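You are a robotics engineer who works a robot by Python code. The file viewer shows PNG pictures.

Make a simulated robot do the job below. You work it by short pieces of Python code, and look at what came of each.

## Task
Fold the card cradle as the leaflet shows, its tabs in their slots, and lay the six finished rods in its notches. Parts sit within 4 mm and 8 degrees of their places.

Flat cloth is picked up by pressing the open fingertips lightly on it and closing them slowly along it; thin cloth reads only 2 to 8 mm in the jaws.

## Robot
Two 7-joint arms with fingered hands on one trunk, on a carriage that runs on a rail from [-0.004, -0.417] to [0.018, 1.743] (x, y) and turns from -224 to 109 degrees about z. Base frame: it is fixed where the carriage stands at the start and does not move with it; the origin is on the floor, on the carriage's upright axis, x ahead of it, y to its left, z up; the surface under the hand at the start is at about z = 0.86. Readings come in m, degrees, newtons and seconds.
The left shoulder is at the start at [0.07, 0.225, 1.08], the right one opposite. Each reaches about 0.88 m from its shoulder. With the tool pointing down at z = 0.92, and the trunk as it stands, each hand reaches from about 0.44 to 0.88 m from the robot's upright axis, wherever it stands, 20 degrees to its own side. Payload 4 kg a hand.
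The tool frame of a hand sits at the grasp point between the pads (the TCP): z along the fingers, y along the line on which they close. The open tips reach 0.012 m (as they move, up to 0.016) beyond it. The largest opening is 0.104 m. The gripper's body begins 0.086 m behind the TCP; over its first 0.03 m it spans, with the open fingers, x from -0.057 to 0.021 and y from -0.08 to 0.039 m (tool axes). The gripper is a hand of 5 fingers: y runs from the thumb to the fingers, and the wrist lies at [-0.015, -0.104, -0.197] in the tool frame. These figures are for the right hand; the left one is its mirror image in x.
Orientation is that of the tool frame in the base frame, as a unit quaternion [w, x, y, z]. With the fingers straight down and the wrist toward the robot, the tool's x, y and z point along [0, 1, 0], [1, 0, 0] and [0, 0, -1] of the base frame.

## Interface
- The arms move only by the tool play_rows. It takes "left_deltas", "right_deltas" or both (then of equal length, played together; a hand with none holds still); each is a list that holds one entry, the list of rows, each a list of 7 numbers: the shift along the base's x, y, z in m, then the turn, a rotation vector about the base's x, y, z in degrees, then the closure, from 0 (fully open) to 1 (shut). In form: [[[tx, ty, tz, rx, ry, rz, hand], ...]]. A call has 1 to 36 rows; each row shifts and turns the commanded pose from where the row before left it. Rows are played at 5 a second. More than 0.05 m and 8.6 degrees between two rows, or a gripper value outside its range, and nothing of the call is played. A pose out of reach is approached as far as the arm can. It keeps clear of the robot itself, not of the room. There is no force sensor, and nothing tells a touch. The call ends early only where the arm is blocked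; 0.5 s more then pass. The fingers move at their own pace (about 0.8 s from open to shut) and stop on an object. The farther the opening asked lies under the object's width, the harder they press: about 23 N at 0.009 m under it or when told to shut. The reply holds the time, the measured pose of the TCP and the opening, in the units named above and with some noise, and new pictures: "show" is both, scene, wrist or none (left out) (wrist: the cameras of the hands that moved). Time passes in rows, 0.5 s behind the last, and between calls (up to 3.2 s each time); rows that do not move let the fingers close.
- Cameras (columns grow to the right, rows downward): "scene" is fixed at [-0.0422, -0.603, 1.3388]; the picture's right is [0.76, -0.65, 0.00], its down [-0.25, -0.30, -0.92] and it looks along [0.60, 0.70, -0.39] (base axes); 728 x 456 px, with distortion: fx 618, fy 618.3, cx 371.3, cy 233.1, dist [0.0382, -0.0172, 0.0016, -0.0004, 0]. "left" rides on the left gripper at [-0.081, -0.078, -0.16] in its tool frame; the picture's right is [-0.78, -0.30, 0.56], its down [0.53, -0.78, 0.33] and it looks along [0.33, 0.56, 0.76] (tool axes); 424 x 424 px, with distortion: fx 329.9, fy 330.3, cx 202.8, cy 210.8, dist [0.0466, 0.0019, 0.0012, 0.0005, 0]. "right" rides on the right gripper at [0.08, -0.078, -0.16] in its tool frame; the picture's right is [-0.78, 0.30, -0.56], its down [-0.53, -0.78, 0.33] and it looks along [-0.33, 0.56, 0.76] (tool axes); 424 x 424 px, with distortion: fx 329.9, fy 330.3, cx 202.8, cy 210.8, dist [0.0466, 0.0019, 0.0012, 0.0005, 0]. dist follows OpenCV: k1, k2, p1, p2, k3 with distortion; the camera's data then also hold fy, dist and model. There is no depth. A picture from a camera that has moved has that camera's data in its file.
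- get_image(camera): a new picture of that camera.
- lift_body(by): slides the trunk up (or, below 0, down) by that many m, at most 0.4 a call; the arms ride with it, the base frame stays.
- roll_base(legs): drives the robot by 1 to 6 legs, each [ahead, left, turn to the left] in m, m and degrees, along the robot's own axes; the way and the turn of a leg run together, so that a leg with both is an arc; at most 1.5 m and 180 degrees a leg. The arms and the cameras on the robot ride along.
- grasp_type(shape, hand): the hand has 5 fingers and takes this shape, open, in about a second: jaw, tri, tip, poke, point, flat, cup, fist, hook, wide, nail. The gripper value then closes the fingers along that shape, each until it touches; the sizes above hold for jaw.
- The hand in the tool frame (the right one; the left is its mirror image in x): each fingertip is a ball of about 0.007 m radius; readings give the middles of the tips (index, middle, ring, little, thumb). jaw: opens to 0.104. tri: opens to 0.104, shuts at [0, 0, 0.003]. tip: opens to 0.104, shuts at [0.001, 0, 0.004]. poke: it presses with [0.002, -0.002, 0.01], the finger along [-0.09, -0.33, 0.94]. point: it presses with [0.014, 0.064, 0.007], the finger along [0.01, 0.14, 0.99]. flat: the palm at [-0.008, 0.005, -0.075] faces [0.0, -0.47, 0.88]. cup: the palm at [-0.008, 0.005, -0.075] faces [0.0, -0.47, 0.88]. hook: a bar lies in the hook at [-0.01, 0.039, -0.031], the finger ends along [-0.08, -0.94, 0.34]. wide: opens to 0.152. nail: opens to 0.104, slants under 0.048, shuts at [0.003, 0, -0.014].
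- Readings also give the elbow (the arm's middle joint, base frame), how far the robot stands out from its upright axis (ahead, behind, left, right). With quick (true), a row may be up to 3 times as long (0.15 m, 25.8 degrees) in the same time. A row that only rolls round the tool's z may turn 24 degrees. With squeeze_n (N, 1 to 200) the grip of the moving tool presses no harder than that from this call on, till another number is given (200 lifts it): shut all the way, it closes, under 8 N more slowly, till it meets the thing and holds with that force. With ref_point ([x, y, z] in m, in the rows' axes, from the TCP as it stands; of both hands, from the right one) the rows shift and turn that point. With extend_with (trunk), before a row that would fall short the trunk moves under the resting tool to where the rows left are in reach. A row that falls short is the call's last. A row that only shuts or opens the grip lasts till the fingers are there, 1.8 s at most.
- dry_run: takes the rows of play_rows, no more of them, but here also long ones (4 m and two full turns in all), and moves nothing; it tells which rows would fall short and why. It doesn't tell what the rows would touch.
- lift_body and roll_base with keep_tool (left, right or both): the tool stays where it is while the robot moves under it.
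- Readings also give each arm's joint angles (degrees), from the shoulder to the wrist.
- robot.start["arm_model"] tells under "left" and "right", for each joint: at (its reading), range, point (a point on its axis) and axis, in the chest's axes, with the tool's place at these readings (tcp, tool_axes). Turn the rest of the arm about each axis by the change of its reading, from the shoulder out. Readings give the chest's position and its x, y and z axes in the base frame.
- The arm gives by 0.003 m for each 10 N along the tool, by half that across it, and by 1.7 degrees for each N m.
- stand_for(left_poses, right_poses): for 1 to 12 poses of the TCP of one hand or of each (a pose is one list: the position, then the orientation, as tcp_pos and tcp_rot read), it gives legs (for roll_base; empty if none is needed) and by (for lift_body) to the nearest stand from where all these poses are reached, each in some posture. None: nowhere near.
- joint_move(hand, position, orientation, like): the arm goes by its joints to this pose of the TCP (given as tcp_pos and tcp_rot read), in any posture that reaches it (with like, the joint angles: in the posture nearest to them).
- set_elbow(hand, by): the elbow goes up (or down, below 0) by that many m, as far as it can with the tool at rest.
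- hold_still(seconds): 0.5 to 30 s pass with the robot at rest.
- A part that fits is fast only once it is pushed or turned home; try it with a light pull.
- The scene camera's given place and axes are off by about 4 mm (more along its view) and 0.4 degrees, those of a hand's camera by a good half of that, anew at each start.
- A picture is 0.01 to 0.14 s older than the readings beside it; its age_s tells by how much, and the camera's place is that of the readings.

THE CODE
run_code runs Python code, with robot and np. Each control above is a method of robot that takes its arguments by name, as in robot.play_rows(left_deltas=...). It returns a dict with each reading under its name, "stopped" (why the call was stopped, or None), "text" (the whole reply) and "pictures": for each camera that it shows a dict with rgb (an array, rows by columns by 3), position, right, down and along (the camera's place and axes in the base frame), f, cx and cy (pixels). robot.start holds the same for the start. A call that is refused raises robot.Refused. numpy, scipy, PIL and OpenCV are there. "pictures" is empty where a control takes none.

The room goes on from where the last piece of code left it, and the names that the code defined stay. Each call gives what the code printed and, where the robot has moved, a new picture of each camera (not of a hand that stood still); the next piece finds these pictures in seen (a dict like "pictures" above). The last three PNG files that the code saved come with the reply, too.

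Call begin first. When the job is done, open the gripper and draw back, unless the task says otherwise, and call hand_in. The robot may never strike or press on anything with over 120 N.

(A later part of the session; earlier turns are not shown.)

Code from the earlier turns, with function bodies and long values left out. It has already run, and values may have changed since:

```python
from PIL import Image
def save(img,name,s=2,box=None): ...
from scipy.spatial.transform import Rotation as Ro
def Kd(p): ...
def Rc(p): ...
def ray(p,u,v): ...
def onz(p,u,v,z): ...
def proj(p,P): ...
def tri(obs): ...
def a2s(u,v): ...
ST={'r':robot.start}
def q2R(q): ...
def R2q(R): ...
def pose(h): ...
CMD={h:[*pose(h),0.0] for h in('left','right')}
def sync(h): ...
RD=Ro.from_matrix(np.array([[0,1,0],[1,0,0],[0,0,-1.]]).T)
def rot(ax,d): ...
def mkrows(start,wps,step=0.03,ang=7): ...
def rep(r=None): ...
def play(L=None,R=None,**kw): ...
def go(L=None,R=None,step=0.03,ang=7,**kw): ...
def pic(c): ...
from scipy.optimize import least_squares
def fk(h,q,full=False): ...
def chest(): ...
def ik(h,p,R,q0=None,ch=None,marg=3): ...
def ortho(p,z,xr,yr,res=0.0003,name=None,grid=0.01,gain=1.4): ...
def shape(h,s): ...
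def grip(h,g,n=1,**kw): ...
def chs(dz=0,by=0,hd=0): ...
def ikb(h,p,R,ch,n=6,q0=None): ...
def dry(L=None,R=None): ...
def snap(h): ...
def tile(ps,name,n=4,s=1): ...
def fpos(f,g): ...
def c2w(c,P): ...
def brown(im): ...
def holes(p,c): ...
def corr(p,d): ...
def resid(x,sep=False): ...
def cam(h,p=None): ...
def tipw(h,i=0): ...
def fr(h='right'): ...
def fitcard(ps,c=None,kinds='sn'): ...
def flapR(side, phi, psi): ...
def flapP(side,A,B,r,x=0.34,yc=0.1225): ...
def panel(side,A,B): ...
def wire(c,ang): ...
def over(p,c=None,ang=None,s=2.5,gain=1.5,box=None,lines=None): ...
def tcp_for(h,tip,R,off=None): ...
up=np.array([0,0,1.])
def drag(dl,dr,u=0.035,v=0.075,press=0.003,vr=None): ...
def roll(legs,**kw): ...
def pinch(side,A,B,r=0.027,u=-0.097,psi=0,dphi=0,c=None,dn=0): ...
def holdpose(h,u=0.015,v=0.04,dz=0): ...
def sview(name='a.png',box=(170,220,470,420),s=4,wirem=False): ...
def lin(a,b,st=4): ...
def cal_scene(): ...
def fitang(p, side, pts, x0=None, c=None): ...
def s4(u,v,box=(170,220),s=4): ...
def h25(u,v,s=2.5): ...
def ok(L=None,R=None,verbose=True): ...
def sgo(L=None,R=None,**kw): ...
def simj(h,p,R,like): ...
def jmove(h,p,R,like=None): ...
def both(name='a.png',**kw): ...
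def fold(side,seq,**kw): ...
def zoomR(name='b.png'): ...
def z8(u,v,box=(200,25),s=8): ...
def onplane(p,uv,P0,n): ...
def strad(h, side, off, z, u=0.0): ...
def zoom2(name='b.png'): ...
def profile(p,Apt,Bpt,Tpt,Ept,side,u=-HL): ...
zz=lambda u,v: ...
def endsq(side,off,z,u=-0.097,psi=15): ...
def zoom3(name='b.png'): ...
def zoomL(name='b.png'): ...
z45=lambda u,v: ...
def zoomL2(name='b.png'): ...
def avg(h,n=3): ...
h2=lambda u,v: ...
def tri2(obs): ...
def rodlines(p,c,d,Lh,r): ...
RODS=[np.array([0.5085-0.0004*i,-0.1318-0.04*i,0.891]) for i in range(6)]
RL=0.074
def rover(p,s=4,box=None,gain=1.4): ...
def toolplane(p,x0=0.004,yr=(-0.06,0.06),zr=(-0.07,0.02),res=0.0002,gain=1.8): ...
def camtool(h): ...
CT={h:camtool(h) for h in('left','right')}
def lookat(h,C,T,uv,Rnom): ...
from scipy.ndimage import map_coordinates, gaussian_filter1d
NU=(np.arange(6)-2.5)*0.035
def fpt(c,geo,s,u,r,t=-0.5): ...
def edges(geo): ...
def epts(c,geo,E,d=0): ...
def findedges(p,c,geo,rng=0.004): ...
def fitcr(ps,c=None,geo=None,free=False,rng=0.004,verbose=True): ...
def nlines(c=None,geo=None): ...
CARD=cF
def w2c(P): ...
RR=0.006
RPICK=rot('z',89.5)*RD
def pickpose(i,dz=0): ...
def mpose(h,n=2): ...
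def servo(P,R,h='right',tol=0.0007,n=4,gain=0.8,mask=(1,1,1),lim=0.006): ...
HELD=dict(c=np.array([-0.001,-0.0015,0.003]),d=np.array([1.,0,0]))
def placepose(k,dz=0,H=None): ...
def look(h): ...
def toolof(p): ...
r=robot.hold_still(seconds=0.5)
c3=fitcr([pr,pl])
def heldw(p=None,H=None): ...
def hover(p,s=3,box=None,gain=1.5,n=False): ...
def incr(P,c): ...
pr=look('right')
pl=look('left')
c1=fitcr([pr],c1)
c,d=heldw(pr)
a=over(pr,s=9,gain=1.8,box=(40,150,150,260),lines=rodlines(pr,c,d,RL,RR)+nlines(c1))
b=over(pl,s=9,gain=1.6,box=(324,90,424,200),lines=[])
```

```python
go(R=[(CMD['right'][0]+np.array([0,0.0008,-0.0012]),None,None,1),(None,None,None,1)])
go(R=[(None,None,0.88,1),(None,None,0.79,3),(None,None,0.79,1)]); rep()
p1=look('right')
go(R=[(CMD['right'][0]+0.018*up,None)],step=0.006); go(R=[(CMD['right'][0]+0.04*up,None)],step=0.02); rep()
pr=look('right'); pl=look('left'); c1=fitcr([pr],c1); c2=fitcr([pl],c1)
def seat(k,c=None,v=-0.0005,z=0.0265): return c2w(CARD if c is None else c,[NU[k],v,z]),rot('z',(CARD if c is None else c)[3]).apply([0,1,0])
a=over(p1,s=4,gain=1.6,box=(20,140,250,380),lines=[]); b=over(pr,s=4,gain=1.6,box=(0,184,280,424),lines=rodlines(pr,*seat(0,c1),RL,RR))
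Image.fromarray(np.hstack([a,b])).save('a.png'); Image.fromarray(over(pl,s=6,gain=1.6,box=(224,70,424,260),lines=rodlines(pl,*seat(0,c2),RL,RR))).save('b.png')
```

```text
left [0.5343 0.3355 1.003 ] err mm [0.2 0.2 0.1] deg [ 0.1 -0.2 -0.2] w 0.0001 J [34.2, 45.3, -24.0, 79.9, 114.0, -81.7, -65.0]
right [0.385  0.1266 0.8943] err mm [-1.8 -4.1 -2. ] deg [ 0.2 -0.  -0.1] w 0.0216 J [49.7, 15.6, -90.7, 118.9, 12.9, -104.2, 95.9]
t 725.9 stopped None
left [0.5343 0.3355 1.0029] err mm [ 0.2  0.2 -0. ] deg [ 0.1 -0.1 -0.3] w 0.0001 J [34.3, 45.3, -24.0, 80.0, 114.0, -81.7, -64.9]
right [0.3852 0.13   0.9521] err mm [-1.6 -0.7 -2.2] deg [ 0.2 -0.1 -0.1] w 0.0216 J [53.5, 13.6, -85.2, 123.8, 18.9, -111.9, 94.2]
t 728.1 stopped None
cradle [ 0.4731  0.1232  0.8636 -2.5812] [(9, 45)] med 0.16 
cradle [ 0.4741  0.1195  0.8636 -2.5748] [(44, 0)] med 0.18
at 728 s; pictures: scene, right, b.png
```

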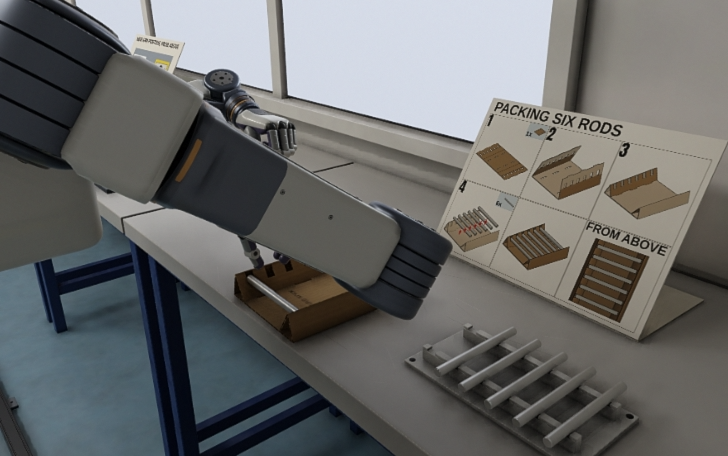

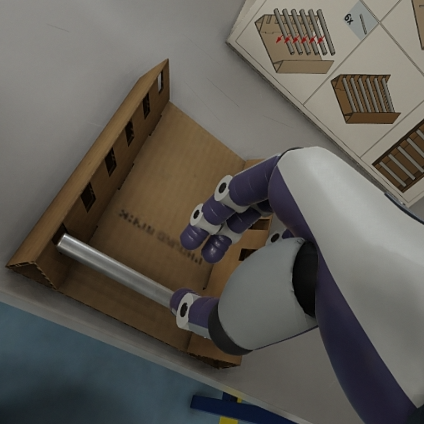

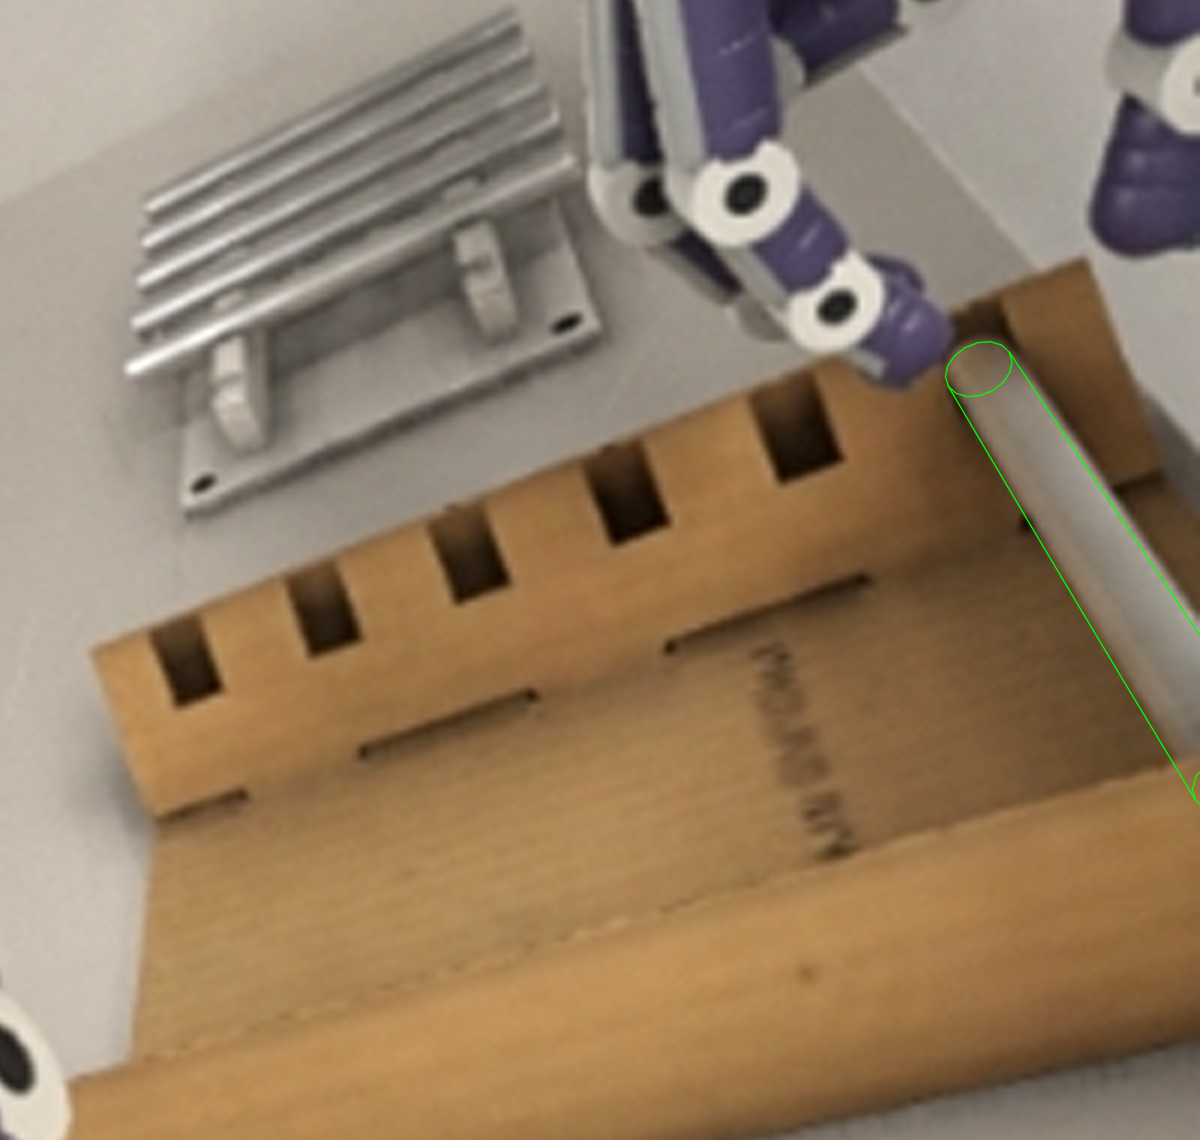

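```python
def pickpose(i,dz=0): return RODS[i]-RPICK.apply([-0.001,-0.001,0.0005])+dz*up
def pick(i):
    go(R=[(CMD['right'][0]+np.array([0,0,0.975-CMD['right'][0][2]]),None,0.77)]) 
    sgo(R=[(np.array([0.49,-0.03,0.98]),rot('z',55)*RD),(pickpose(i,0.06),RPICK)])
    sgo(R=[(pickpose(i,0.02)+np.array([0,0.002,0]),RPICK)],step=0.012); servo(pickpose(i,0.02),RPICK,tol=0.0012,gain=0.6,n=3)
    p=look('right'); Image.fromarray(rover(p,3.2,(0,100,330,424))).save('a.png'); print(ST['r']['right_elbow']); return p
def take(i,sq=10):
    go(R=[(CMD['right'][0]-0.02*up,None)],step=0.007); servo(pickpose(i),RPICK,tol=0.0012,gain=0.6,n=2)
    p0=look('right')
    grip('right',1.0,1,squeeze_n=sq); grip('right',1.0,1); print('w',ST['r']['right_gripper_width'],ST['r']['right_fingertips'])
    go(R=[(CMD['right'][0]+0.016*up,None)],step=0.004); go(R=[(CMD['right'][0]+0.05*up,None)],step=0.012); print('w',ST['r']['right_gripper_width'],ST['r']['right_fingertips'])
    p=look('right'); Image.fromarray(np.hstack([rover(p0,3,(0,140,300,400)),hover(p,3,(0,140,300,400))])).save('b.png'); return p
p=pick(1)
```

```text
servo 0 [-1.  -0.9  0.4] [-0.  -0.1  0. ] cmd off [0. 2. 0.]
[0.2398, -0.41, 1.1847]
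at 733 s; pictures: scene, right, a.png
```

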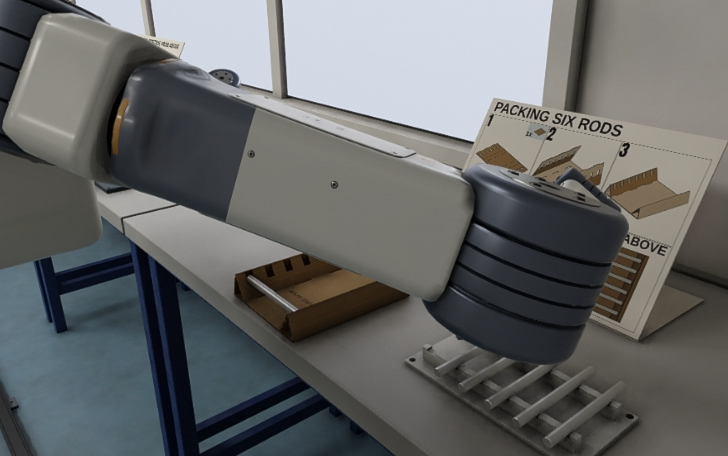

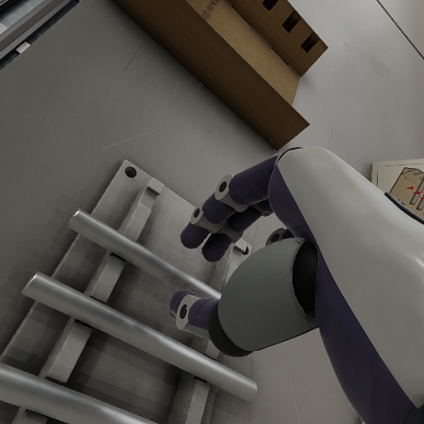

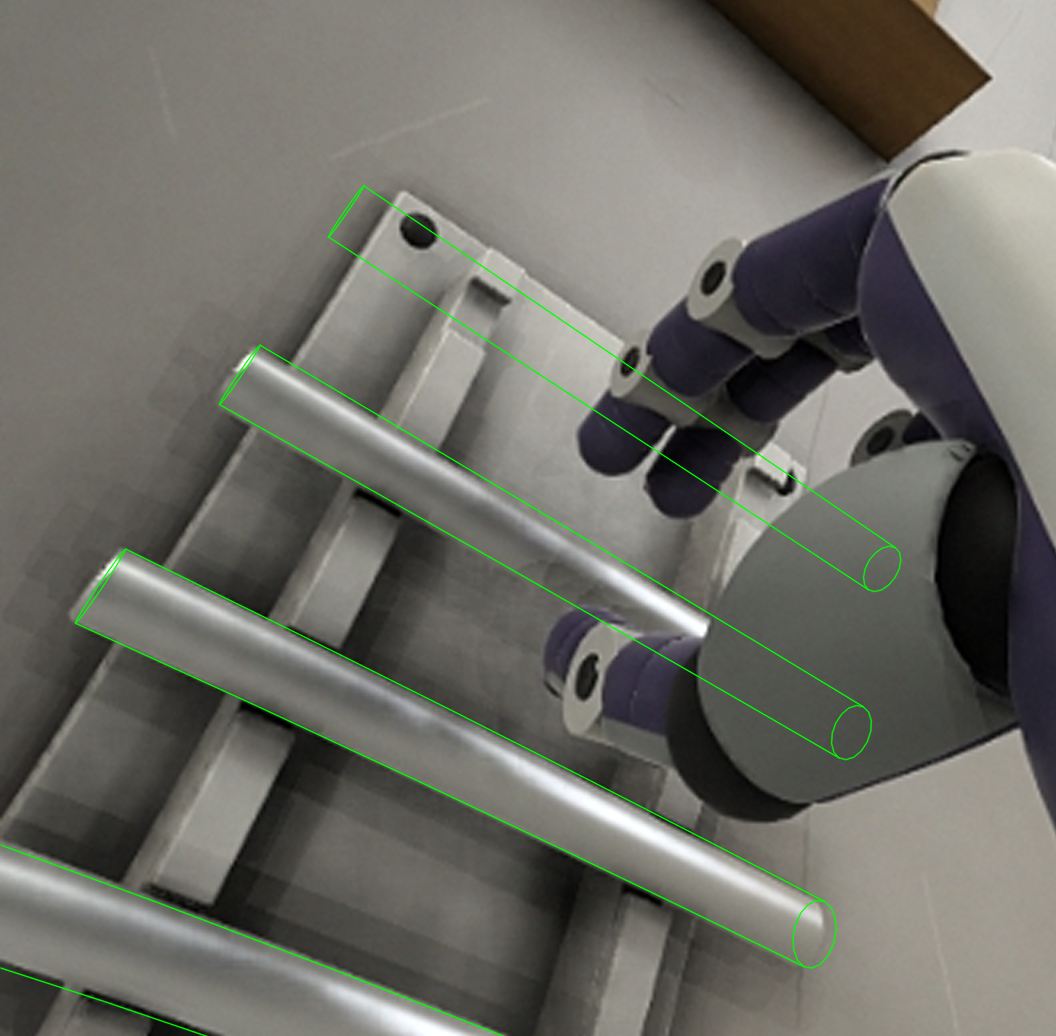

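```python
HELD=dict(c=np.array([-0.0005,-0.0012,0.002]),d=np.array([1.,0,0]))
p=take(1)
```

```text
servo 1 [ 0.9 -0.5 -1.6] [-0.  -0.1  0. ] cmd off [ 0.6  4.3 -0. ]
w 0.0076 [[0.0094, 0.0088, 0.0038], [-0.0093, 0.0092, 0.0041], [-0.0247, -0.006, -0.0636], [-0.0369, -0.0059, -0.0685], [-0.0003, -0.0118, 0.0026]]
w 0.0076 [[0.0094, 0.0088, 0.0038], [-0.0093, 0.0092, 0.0041], [-0.025, -0.0041, -0.0658], [-0.0366, -0.0052, -0.071], [-0.0008, -0.0121, 0.002]]
at 740 s; pictures: scene, right, b.png
```

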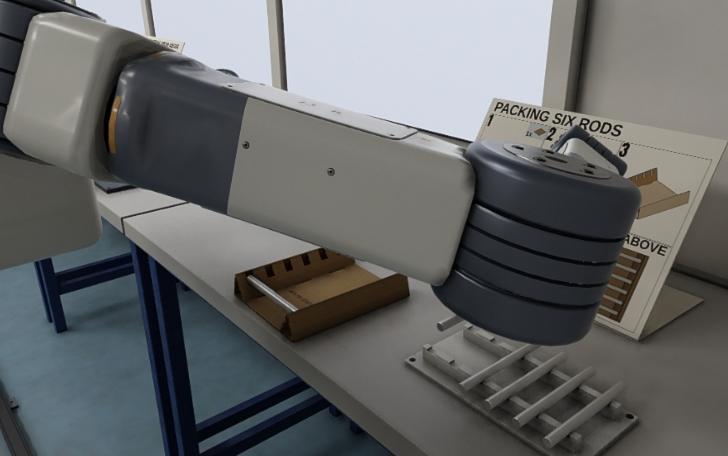

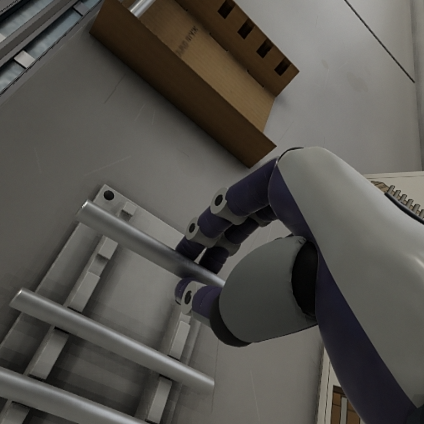

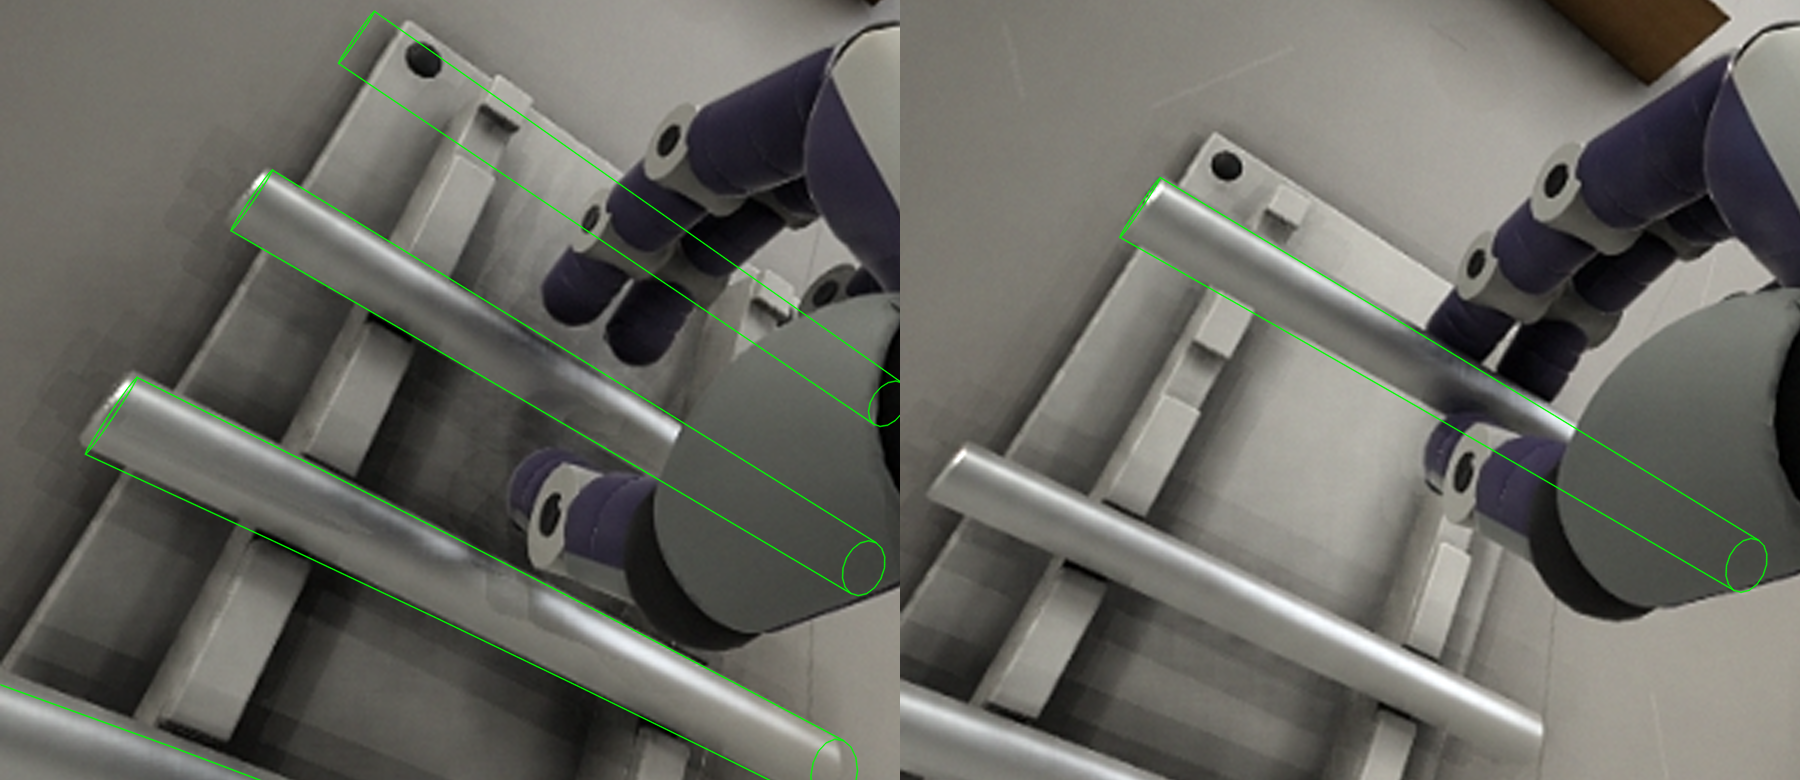

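```python
def rel(k,show=True):
    pr=look('right'); c1=fitcr([pr],CARD,verbose=False); c,d=heldw(pr)
    m=incr(c,c1); le=incr(c+RL*d,c1); re=incr(c-RL*d,c1)
    print('cradle',c1.round(4),'du L/R',round((le[0]-NU[k])*1000,1),round((re[0]-NU[k])*1000,1),'v',round(m[1]*1000,1),'z',round(m[2]*1000,1),'w',ST['r']['right_gripper_width'])
    if show:
        pl=look('left'); c2=fitcr([pl],CARD,verbose=False)
        a=over(pr,s=5,gain=1.7,box=(20,120,240,320),lines=rodlines(pr,c,d,RL,RR)+nlines(c1))
        q=proj(pl,[seat(k,c2)[0]])[0]; x0=int(min(q[0]-60,424-120)); y0=int(q[1]-80)
        b=over(pl,s=7,gain=1.6,box=(x0,y0,x0+120,y0+143),lines=rodlines(pl,c,d,RL,RR)+nlines(c2))[:1000]
        Image.fromarray(np.hstack([a,b])).save('c.png')
    return c1,np.array([(le[0]+re[0])/2-NU[k],m[1]+0.0005,m[2]-0.0265]),le[0]-NU[k]
def carry(k,dz=0.022):
    P,R=placepose(k,dz); P=P+np.array([-0.0005,0.003,0.0015])
    go(R=[(np.r_[CMD['right'][0][:2],0.975],None)])
    sgo(R=[(np.array([0.49,-0.03,0.98]),rot('z',55)*RD),(np.r_[P[:2],0.965],R)],step=0.02,ang=6); go(R=[(P,R),(None,None,None,1)],step=0.012)
    return rel(k)
def nudge(e,dz,gain=0.9,c=None):
    d=rot('z',CARD[3]).apply([-gain*e[0],-gain*e[1],0]); go(R=[(CMD['right'][0]+d,None,None,1)]+([(CMD['right'][0]+d+dz*up,None,None,max(1,int(abs(dz)/0.004)))] if dz else [])+[(None,None,None,1)])
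c1,e,eL=carry(1)
```

```text
cradle [ 0.4728  0.1227  0.8636 -2.7045] du L/R -1.3 -1.4 v -2.1 z 47.4 w 0.0059
at 746 s; pictures: scene, right, c.png
```

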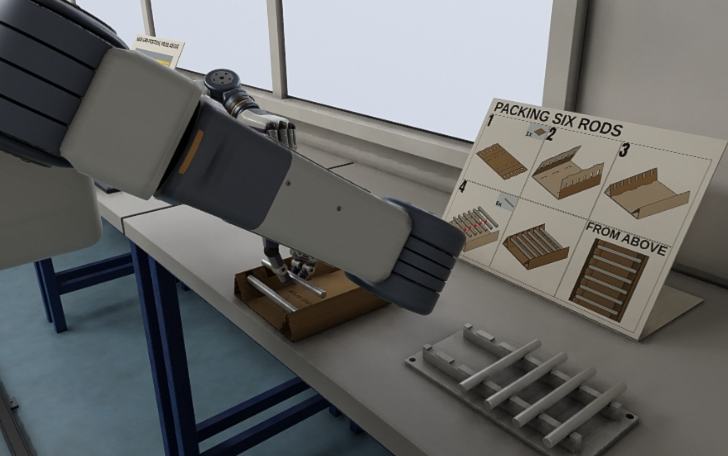

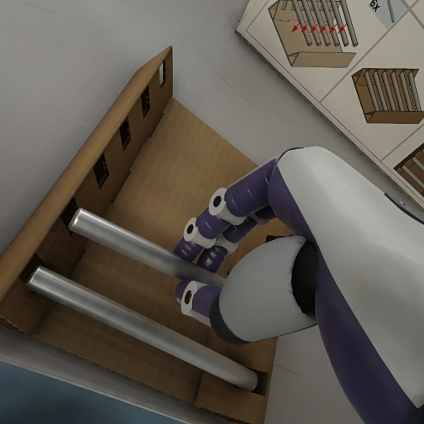

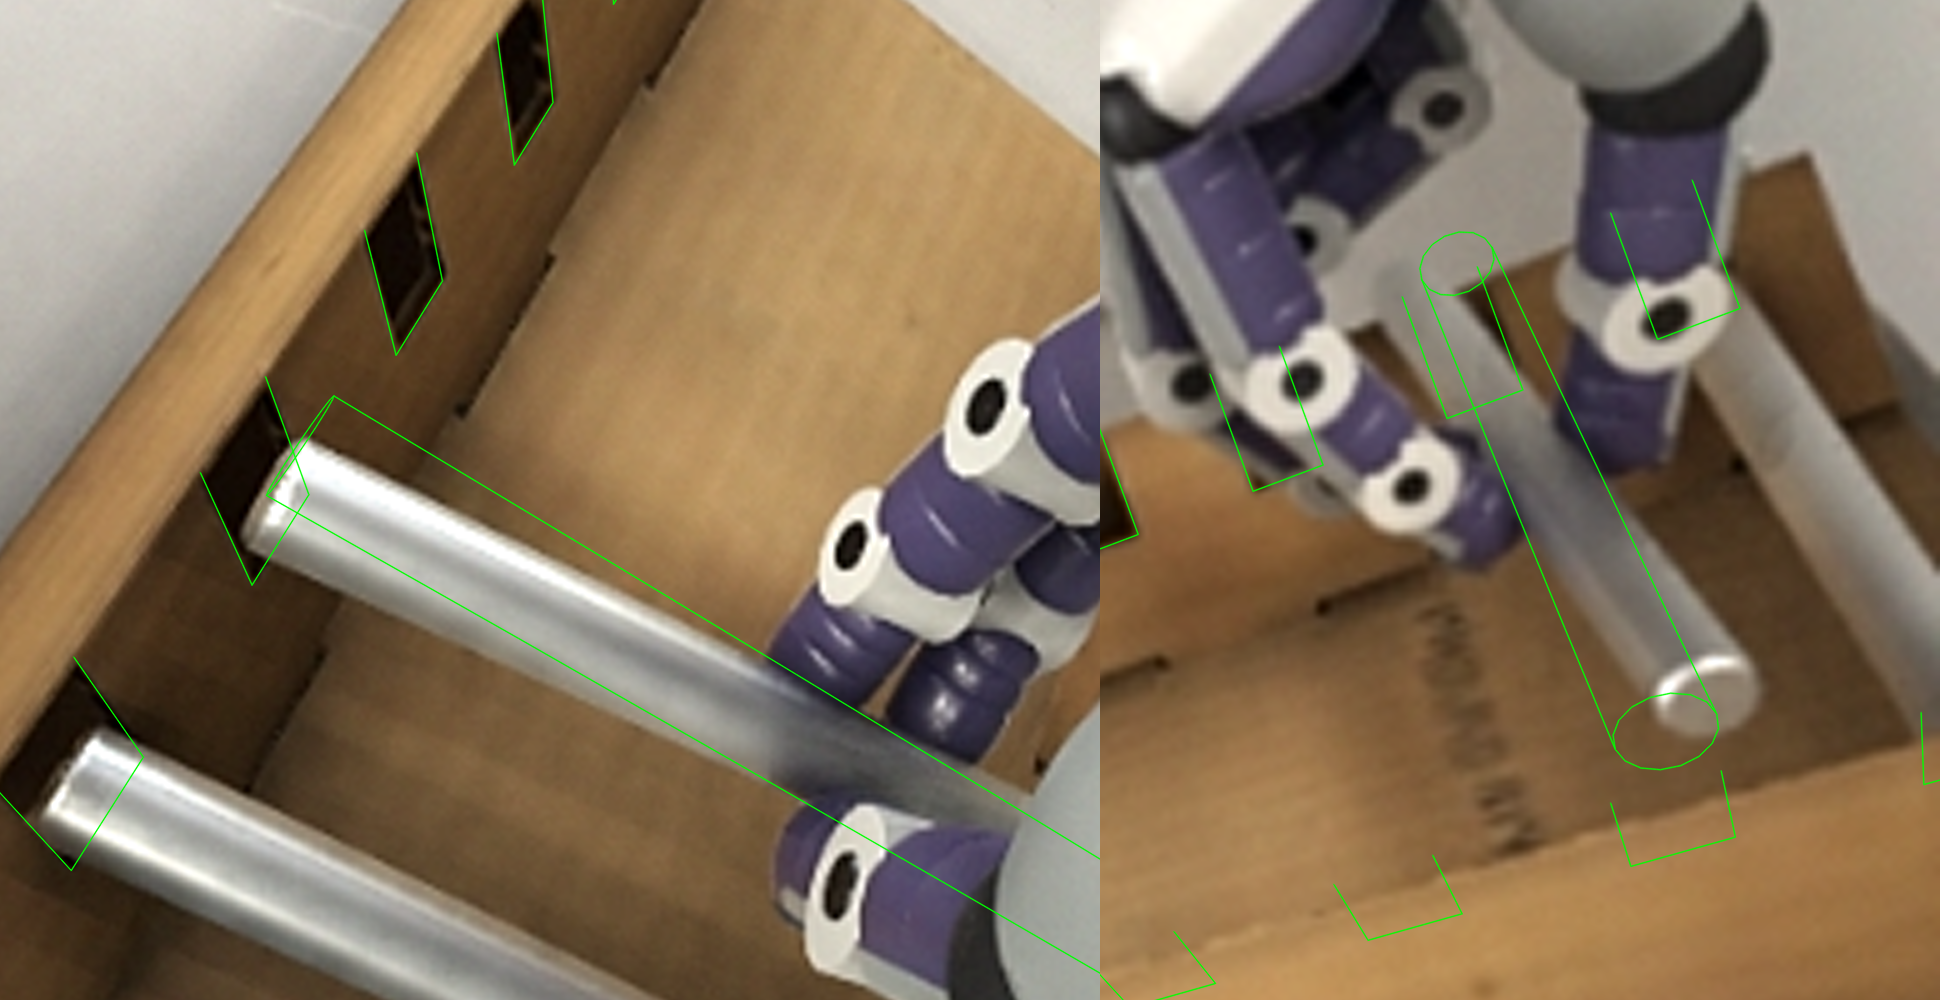

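```python
pr=look('right'); pl=look('left'); c1=fitcr([pr],CARD); c2=fitcr([pl],CARD); r=robot.hold_still(seconds=0.5); ST['r']=r; print(r['right_gripper_width'],r['right_fingertips'])
def incam(p,c):
    # the camera restated as if the cradle stood at CARD
    q=dict(p); D=rot('z',CARD[3]-c[3]); q['position']=CARD[:3]+D.apply(np.array(p['position'])-c[:3])
    for k in('right','down','along'): q[k]=D.apply(p[k])
    return q
qr,ql=incam(pr,c1),incam(pl,c2)
Image.fromarray(over(qr,s=6,gain=1.7,box=(50,180,230,310),lines=[])).save('a.png'); Image.fromarray(over(ql,s=9,gain=1.7,box=(320,90,424,200),lines=[])).save('b.png')
```

```text
cradle [ 0.4728  0.1227  0.8636 -2.7276] [(8, 37)] med 0.16 
cradle [ 0.4741  0.1195  0.8636 -2.4082] [(28, 0)] med 0.16 
0.0059 [[0.0098, 0.0082, 0.0036], [-0.0079, 0.0097, 0.0029], [-0.025, -0.0041, -0.0658], [-0.0366, -0.0052, -0.071], [-0.0011, -0.0128, 0.002]]
at 747 s; pictures: scene, a.png, b.png
```

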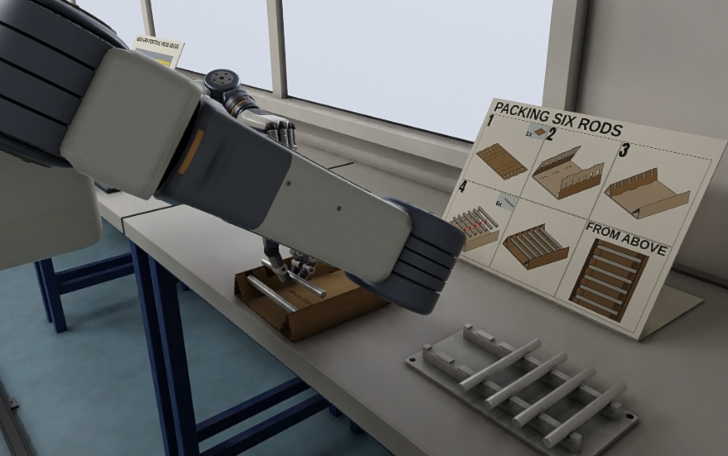

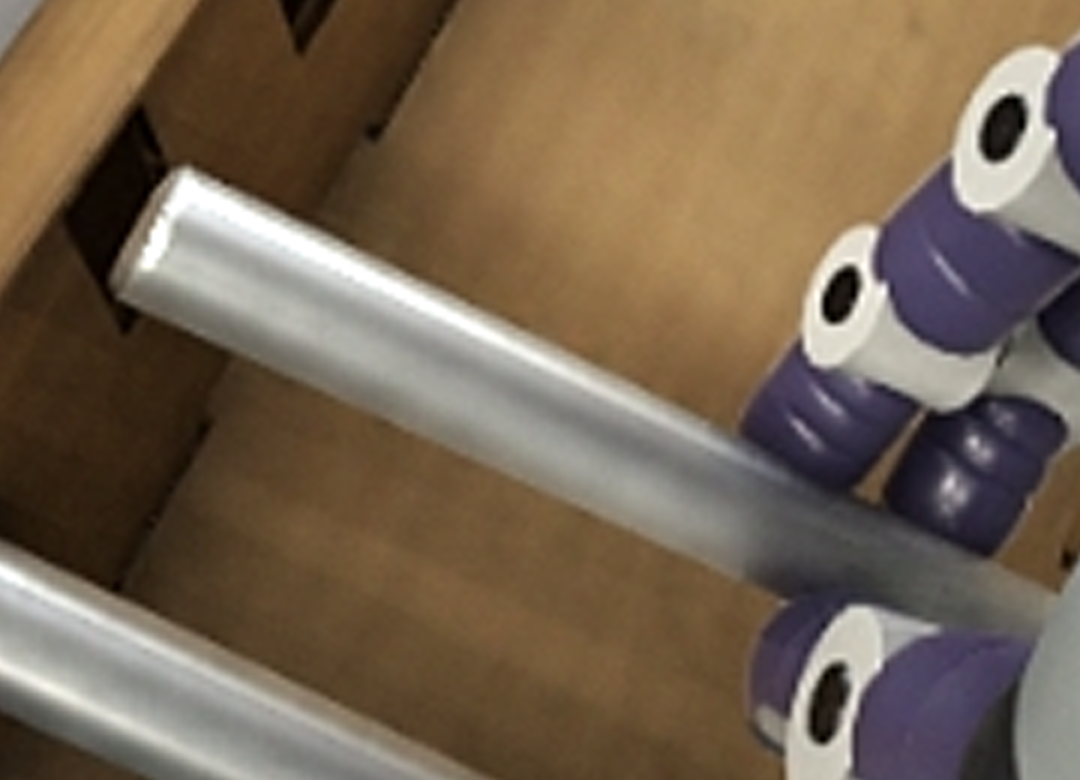

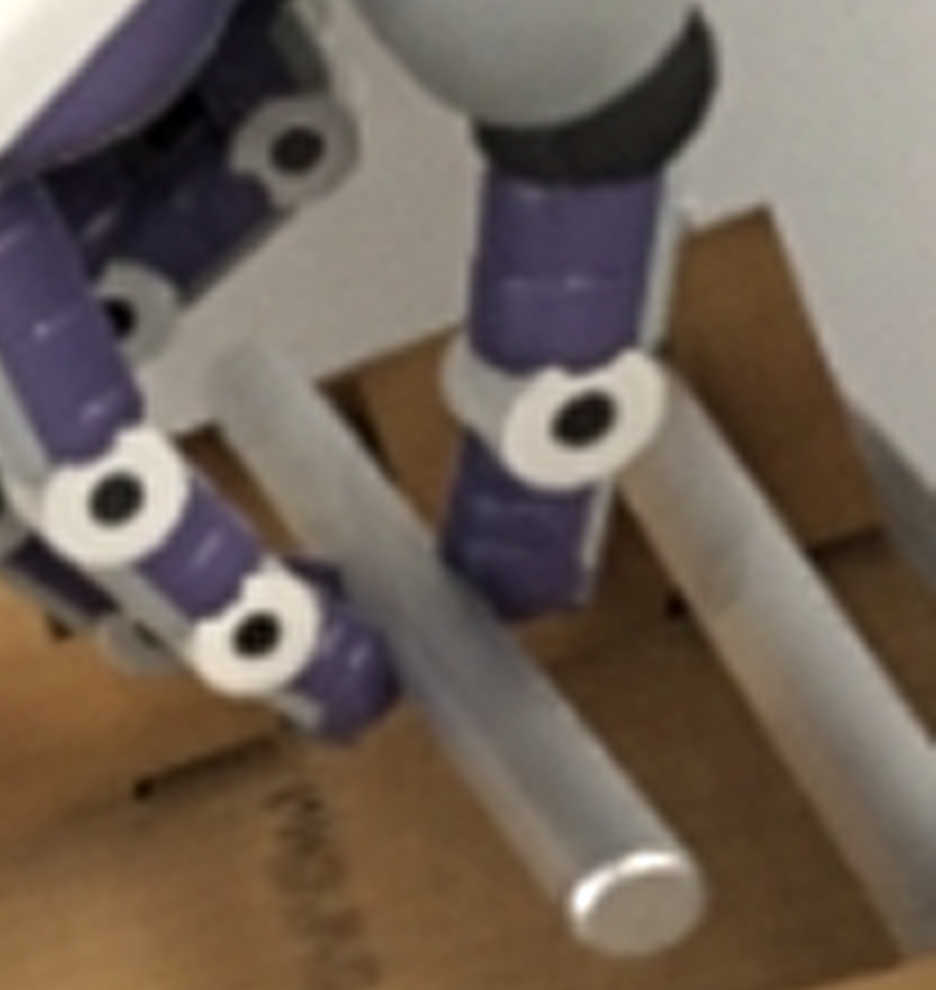

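```python
def px(pts,s,o): return [((u+.5)/s-.5+o[0],(v+.5)/s-.5+o[1]) for u,v in pts]
def rodof(x): return c2w(CARD,x[:3]),rot('z',CARD[3]).apply(np.array([x[3],1,x[4]])/np.linalg.norm([x[3],1,x[4]]))
def fitrod(sil,ends,x0,prior=None):
    S=[(np.array(p['position']),ray(p,u,v)) for p,L in sil for u,v in L]
    def f(x):
        c,d=rodof(x); r=[]
        for o,w in S:
            n=np.cross(w,d); n/=np.linalg.norm(n); r.append((abs((c-o)@n)-0.0059)*1000)
        for p,sg,uv,wt in ends:
            X=c+sg*RL*d; r+=list((proj(p,X)[0]-uv)*np.linalg.norm(X-p['position'])/330*1000*wt)
        if prior is not None: r+=list(prior(x))
        return np.array(r)
    s=least_squares(f,x0,x_scale=[1e-3]*3+[.01]*2,loss='soft_l1',f_scale=0.5); return s.x,s.fun
x,res=fitrod([(qr,px([(190,168),(745,442),(1050,597),(120,298),(745,578)],6,(50,180))),(ql,px([(318,385),(430,545),(685,850),(222,428),(400,685),(558,918)],9,(320,90)))],
  [(qr,1,px([(147,232)],6,(50,180))[0],1),(ql,1,px([(638,906)],9,(320,90))[0],1),(ql,-1,px([(260,385)],9,(320,90))[0],0.3)],[NU[1],0,0.047,0,0])
print(x*[1000,1000,1000,57.3,57.3],res.round(1))
c,d=rodof(x); P,R=toolof(qr); print('in hand',R.inv().apply(c-P)*1000,R.inv().apply(d))
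a=over(qr,s=5,gain=1.7,box=(40,160,240,320),lines=rodlines(qr,c,d,RL,RR)); b=over(ql,s=7,gain=1.7,box=(320,88,424,203),lines=rodlines(ql,c,d,RL,RR))[:800]
Image.fromarray(np.hstack([a,b])).save('c.png')
```

```text
[-53.498   -1.6916  47.133   -5.3281   1.0926] [ 0.3  0.2 -0.  -0.1 -0.6  0.6 -0.5  0.7  0.1 -0.1  0.2 -0.3 -0.2 -0.7 -0.3 -0.7 -0.3]
in hand [-0.0643 -0.8099  2.3091] [ 0.9955 -0.0928 -0.0195]
at 747 s; pictures: c.png
```

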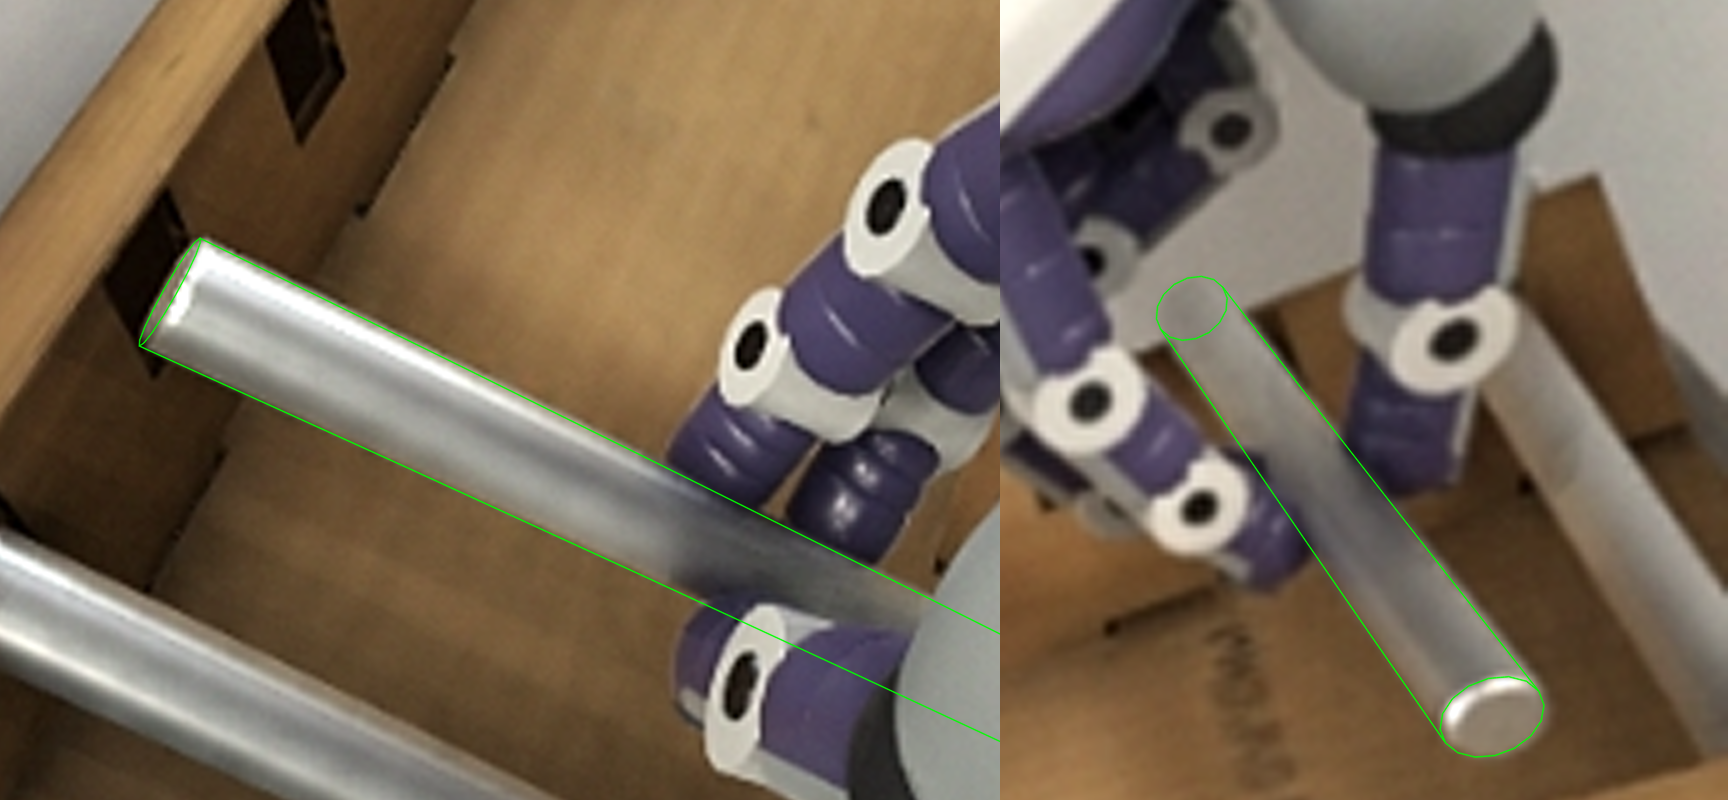

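```python
HELD=dict(c=R.inv().apply(c-P),d=R.inv().apply(d))
def align(k,x,dz,n=3):
    # x: measured rod pose in the cradle frame; bring it to dz over its seat, square to the cradle
    c,d=rodof(x); v=rot('z',CARD[3]).apply([0,1,0]); D=Ro.from_rotvec(np.cross(d,v))
    tgt=c2w(CARD,[NU[k],-0.0005,0.0265+dz]); p,Rr,_=CMD['right']; off=Rr.apply(HELD['c'])
    sh=tgt-c; p2=p+off-D.apply(off)
    go(R=[(p2+sh*[1,1,0],D*Rr,None,n)]+([(p2+sh,None,None,max(1,int(abs(sh[2])/0.004)))] if abs(sh[2])>3e-4 else [])+[(None,None,None,1)])
align(1,x,0.012)
c1,e,eL=rel(1)
```

```text
cradle [ 0.4728  0.1231  0.8636 -2.5527] du L/R 0.8 -0.1 v 0.1 z 38.6 w 0.0052
at 748 s; pictures: scene, right, c.png
```

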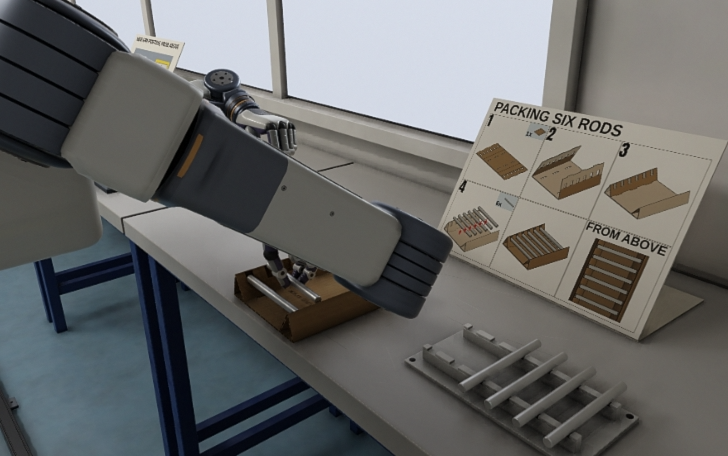

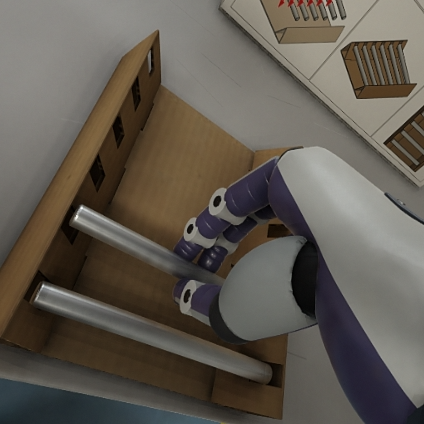

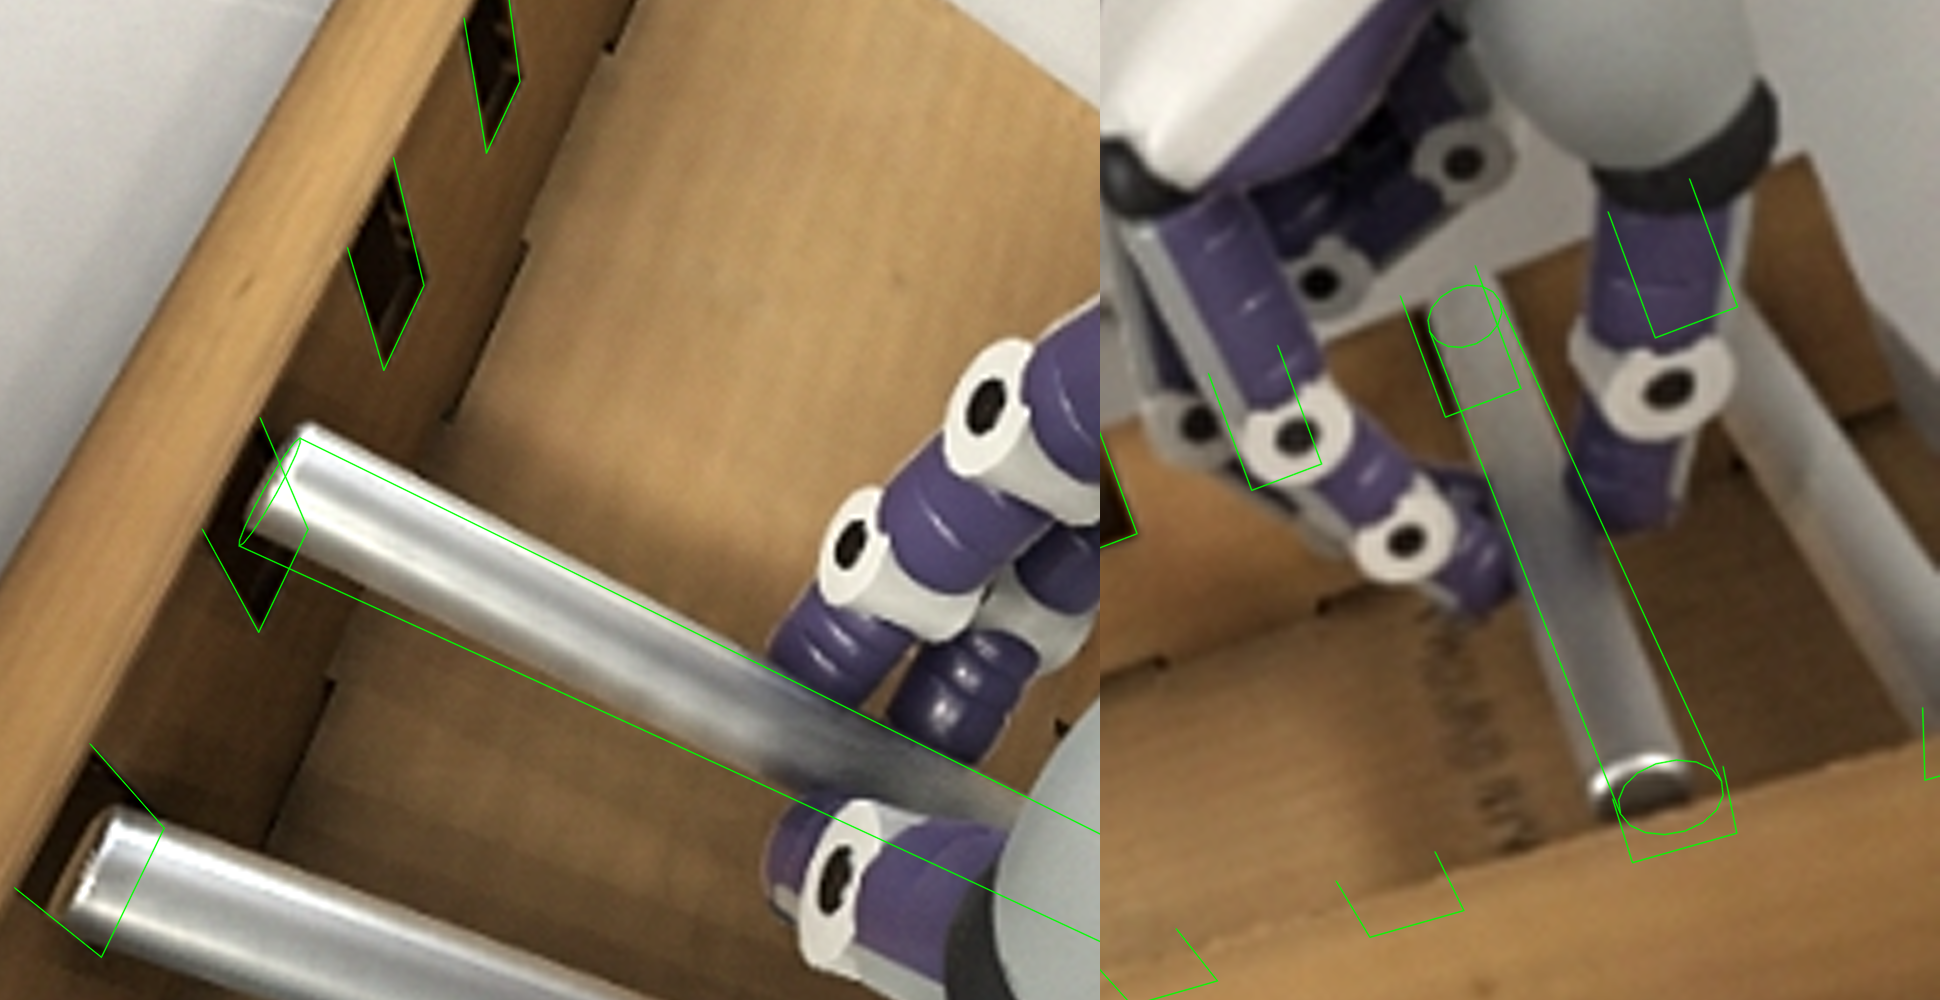

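```python
def samp(p,pts):
    uv=proj(p,pts); rgb=p['rgb'].astype(float)
    if uv.min()<1 or uv.max()>422: return None,None
    return uv,np.stack([map_coordinates(rgb[...,j],[uv[:,1],uv[:,0]],order=1) for j in range(3)],1)
def edgeat(p,pts):
    # pts run from inside the rod to outside; the edge is where the blue channel drops to the brown ground
    uv,col=samp(p,pts)
    if uv is None: return None
    s=(col[:,0]-col[:,2])/(col.sum(1)+15); n=len(s); b=col[:,2]
    lb=np.log(b+6); g=-gaussian_filter1d(lb,1.5,order=1); best=None
    for j in range(n-9,8,-1):
        if g[j]>=g[j-1] and g[j]>=g[j+1] and lb[j-7:j-3].mean()-lb[j+4:j+8].mean()>0.25 and (s[j+4:j+8].mean()>0.15 or b[j+4:j+8].mean()<16) and s[j-8:j-4].mean()<0.2:
            sc=g[j]*(0.3+s[j+4:j+8].mean())
            if best is None or sc>1.6*best[0]: best=(sc,j)
    return None if best is None else uv[best[1]]
def autorod(qr,ql,x0,rng=0.006,ts=None):
    x=np.array(x0,float)
    for rg in(rng,0.003,0.002):
        c,d=rodof(x); sil=[]; ds=np.arange(-rg-0.002,rg+0.00201,0.00025)
        for p,T in((qr,np.arange(0.024,0.069,0.004)),(ql,np.r_[np.arange(0.026,0.062,0.004),np.arange(-0.066,-0.03,0.005)])):
            L=[]
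            for t in T:
                X=c+t*d; w=X-p['position']; n=np.cross(d,w); n/=np.linalg.norm(n)
                for sg in(-1,1):
                    e=edgeat(p,X+sg*np.outer(np.clip(RR+ds,0.0005,1),n))
                    if e is not None: L.append((e,sg))
            sil.append((p,L))
        w=np.array(qr['position'])-(c+RL*d); w-=d*(w@d); w/=np.linalg.norm(w); n=np.cross(d,w); en=[]
        for a in(-0.002,0,0.002):
            uv,col=samp(qr,c+np.outer(RL+ds,d)+a*n+0.004*w)
            if uv is None: continue
            b=gaussian_filter1d(col[:,2],1); hi=np.median(b[:6]); lo=b[-5:].mean()
            J=np.nonzero(b>(hi+lo)/2)[0]
            if hi>1.8*lo and len(J) and J[-1]<len(b)-3: en.append(uv[J[-1]])
        def f(x):
            c,d=rodof(x); r=[]
            for p,L in sil:
                for e,sg in L:
                    w=ray(p,*e); n=np.cross(d,w); n/=np.linalg.norm(n); r.append((-sg*((c-p['position'])@n)-0.0058)*1000*(1 if p is qr else 0.7))
            for e in en:
                w=ray(qr,*e); o=np.array(qr['position']); m=np.cross(d,np.cross(w,d)); 
                t=((c-o)@m)/(w@m)-0.004; r.append(((o+t*w-c)@d-RL-0.0003)*1000)
            P,R=toolof(qr); h=R.inv().apply(c-P)-HELD['c']; r+=list(h*1000*np.array([0.15,0.4,0.4]))
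            return np.array(r)
        s=least_squares(f,x,x_scale=[1e-3]*3+[.01]*2,loss='soft_l1',f_scale=0.4); x=s.x
    return x,([len(L) for _,L in sil],len(en),np.median(abs(s.fun)).round(2))
def rel(k,show=True,name='c.png',rng=0.006):
    global HELD
    pr=look('right'); pl=look('left'); c1=fitcr([pr],CARD,verbose=False); c2=fitcr([pl],CARD+[0.001,-0.0035,0,0],verbose=False); qr,ql=incam(pr,c1),incam(pl,c2)
    c,d=heldw(qr); dd=rot('z',-CARD[3]).apply(d); x,info=autorod(qr,ql,[*incr(c,CARD),dd[0]/dd[1],dd[2]/dd[1]],rng)
    c,d=rodof(x); P,R=toolof(qr); HELD=dict(c=R.inv().apply(c-P),d=R.inv().apply(d))
    print('cradle',c1.round(4),'du L/R %.1f %.1f'%((x[0]+RL*x[3]-NU[k])*1e3,(x[0]-RL*x[3]-NU[k])*1e3),'v %.1f'%(x[1]*1e3),'dz L/R %.1f %.1f'%((x[2]+RL*x[4]-.0265)*1e3,(x[2]-RL*x[4]-.0265)*1e3),'w',ST['r']['right_gripper_width'],info,'hand',(HELD['c']*1e3).round(1),HELD['d'].round(3))
    if show:
        a=over(qr,s=5,gain=1.7,box=(20,130,240,320),lines=rodlines(qr,c,d,RL,RR)+nlines())
        q=proj(ql,[seat(k)[0]])[0]; x0=int(min(q[0]-60,424-120)); y0=int(q[1]-85)
        b=over(ql,s=7,gain=1.6,box=(x0,y0,x0+120,y0+136),lines=rodlines(ql,c,d,RL,RR)+nlines())[:950]
        Image.fromarray(np.hstack([a,b])).save(name)
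    return x
x=rel(1)
```

```text
cradle [ 0.4728  0.1231  0.8636 -2.551 ] du L/R 2.7 -2.4 v 0.4 dz L/R 12.6 15.2 w 0.0052 ([24, 34], 3, np.float64(0.32)) hand [ 0.1 -1.   0.4] [ 0.998 -0.064  0.001]
at 748 s; pictures: c.png
```

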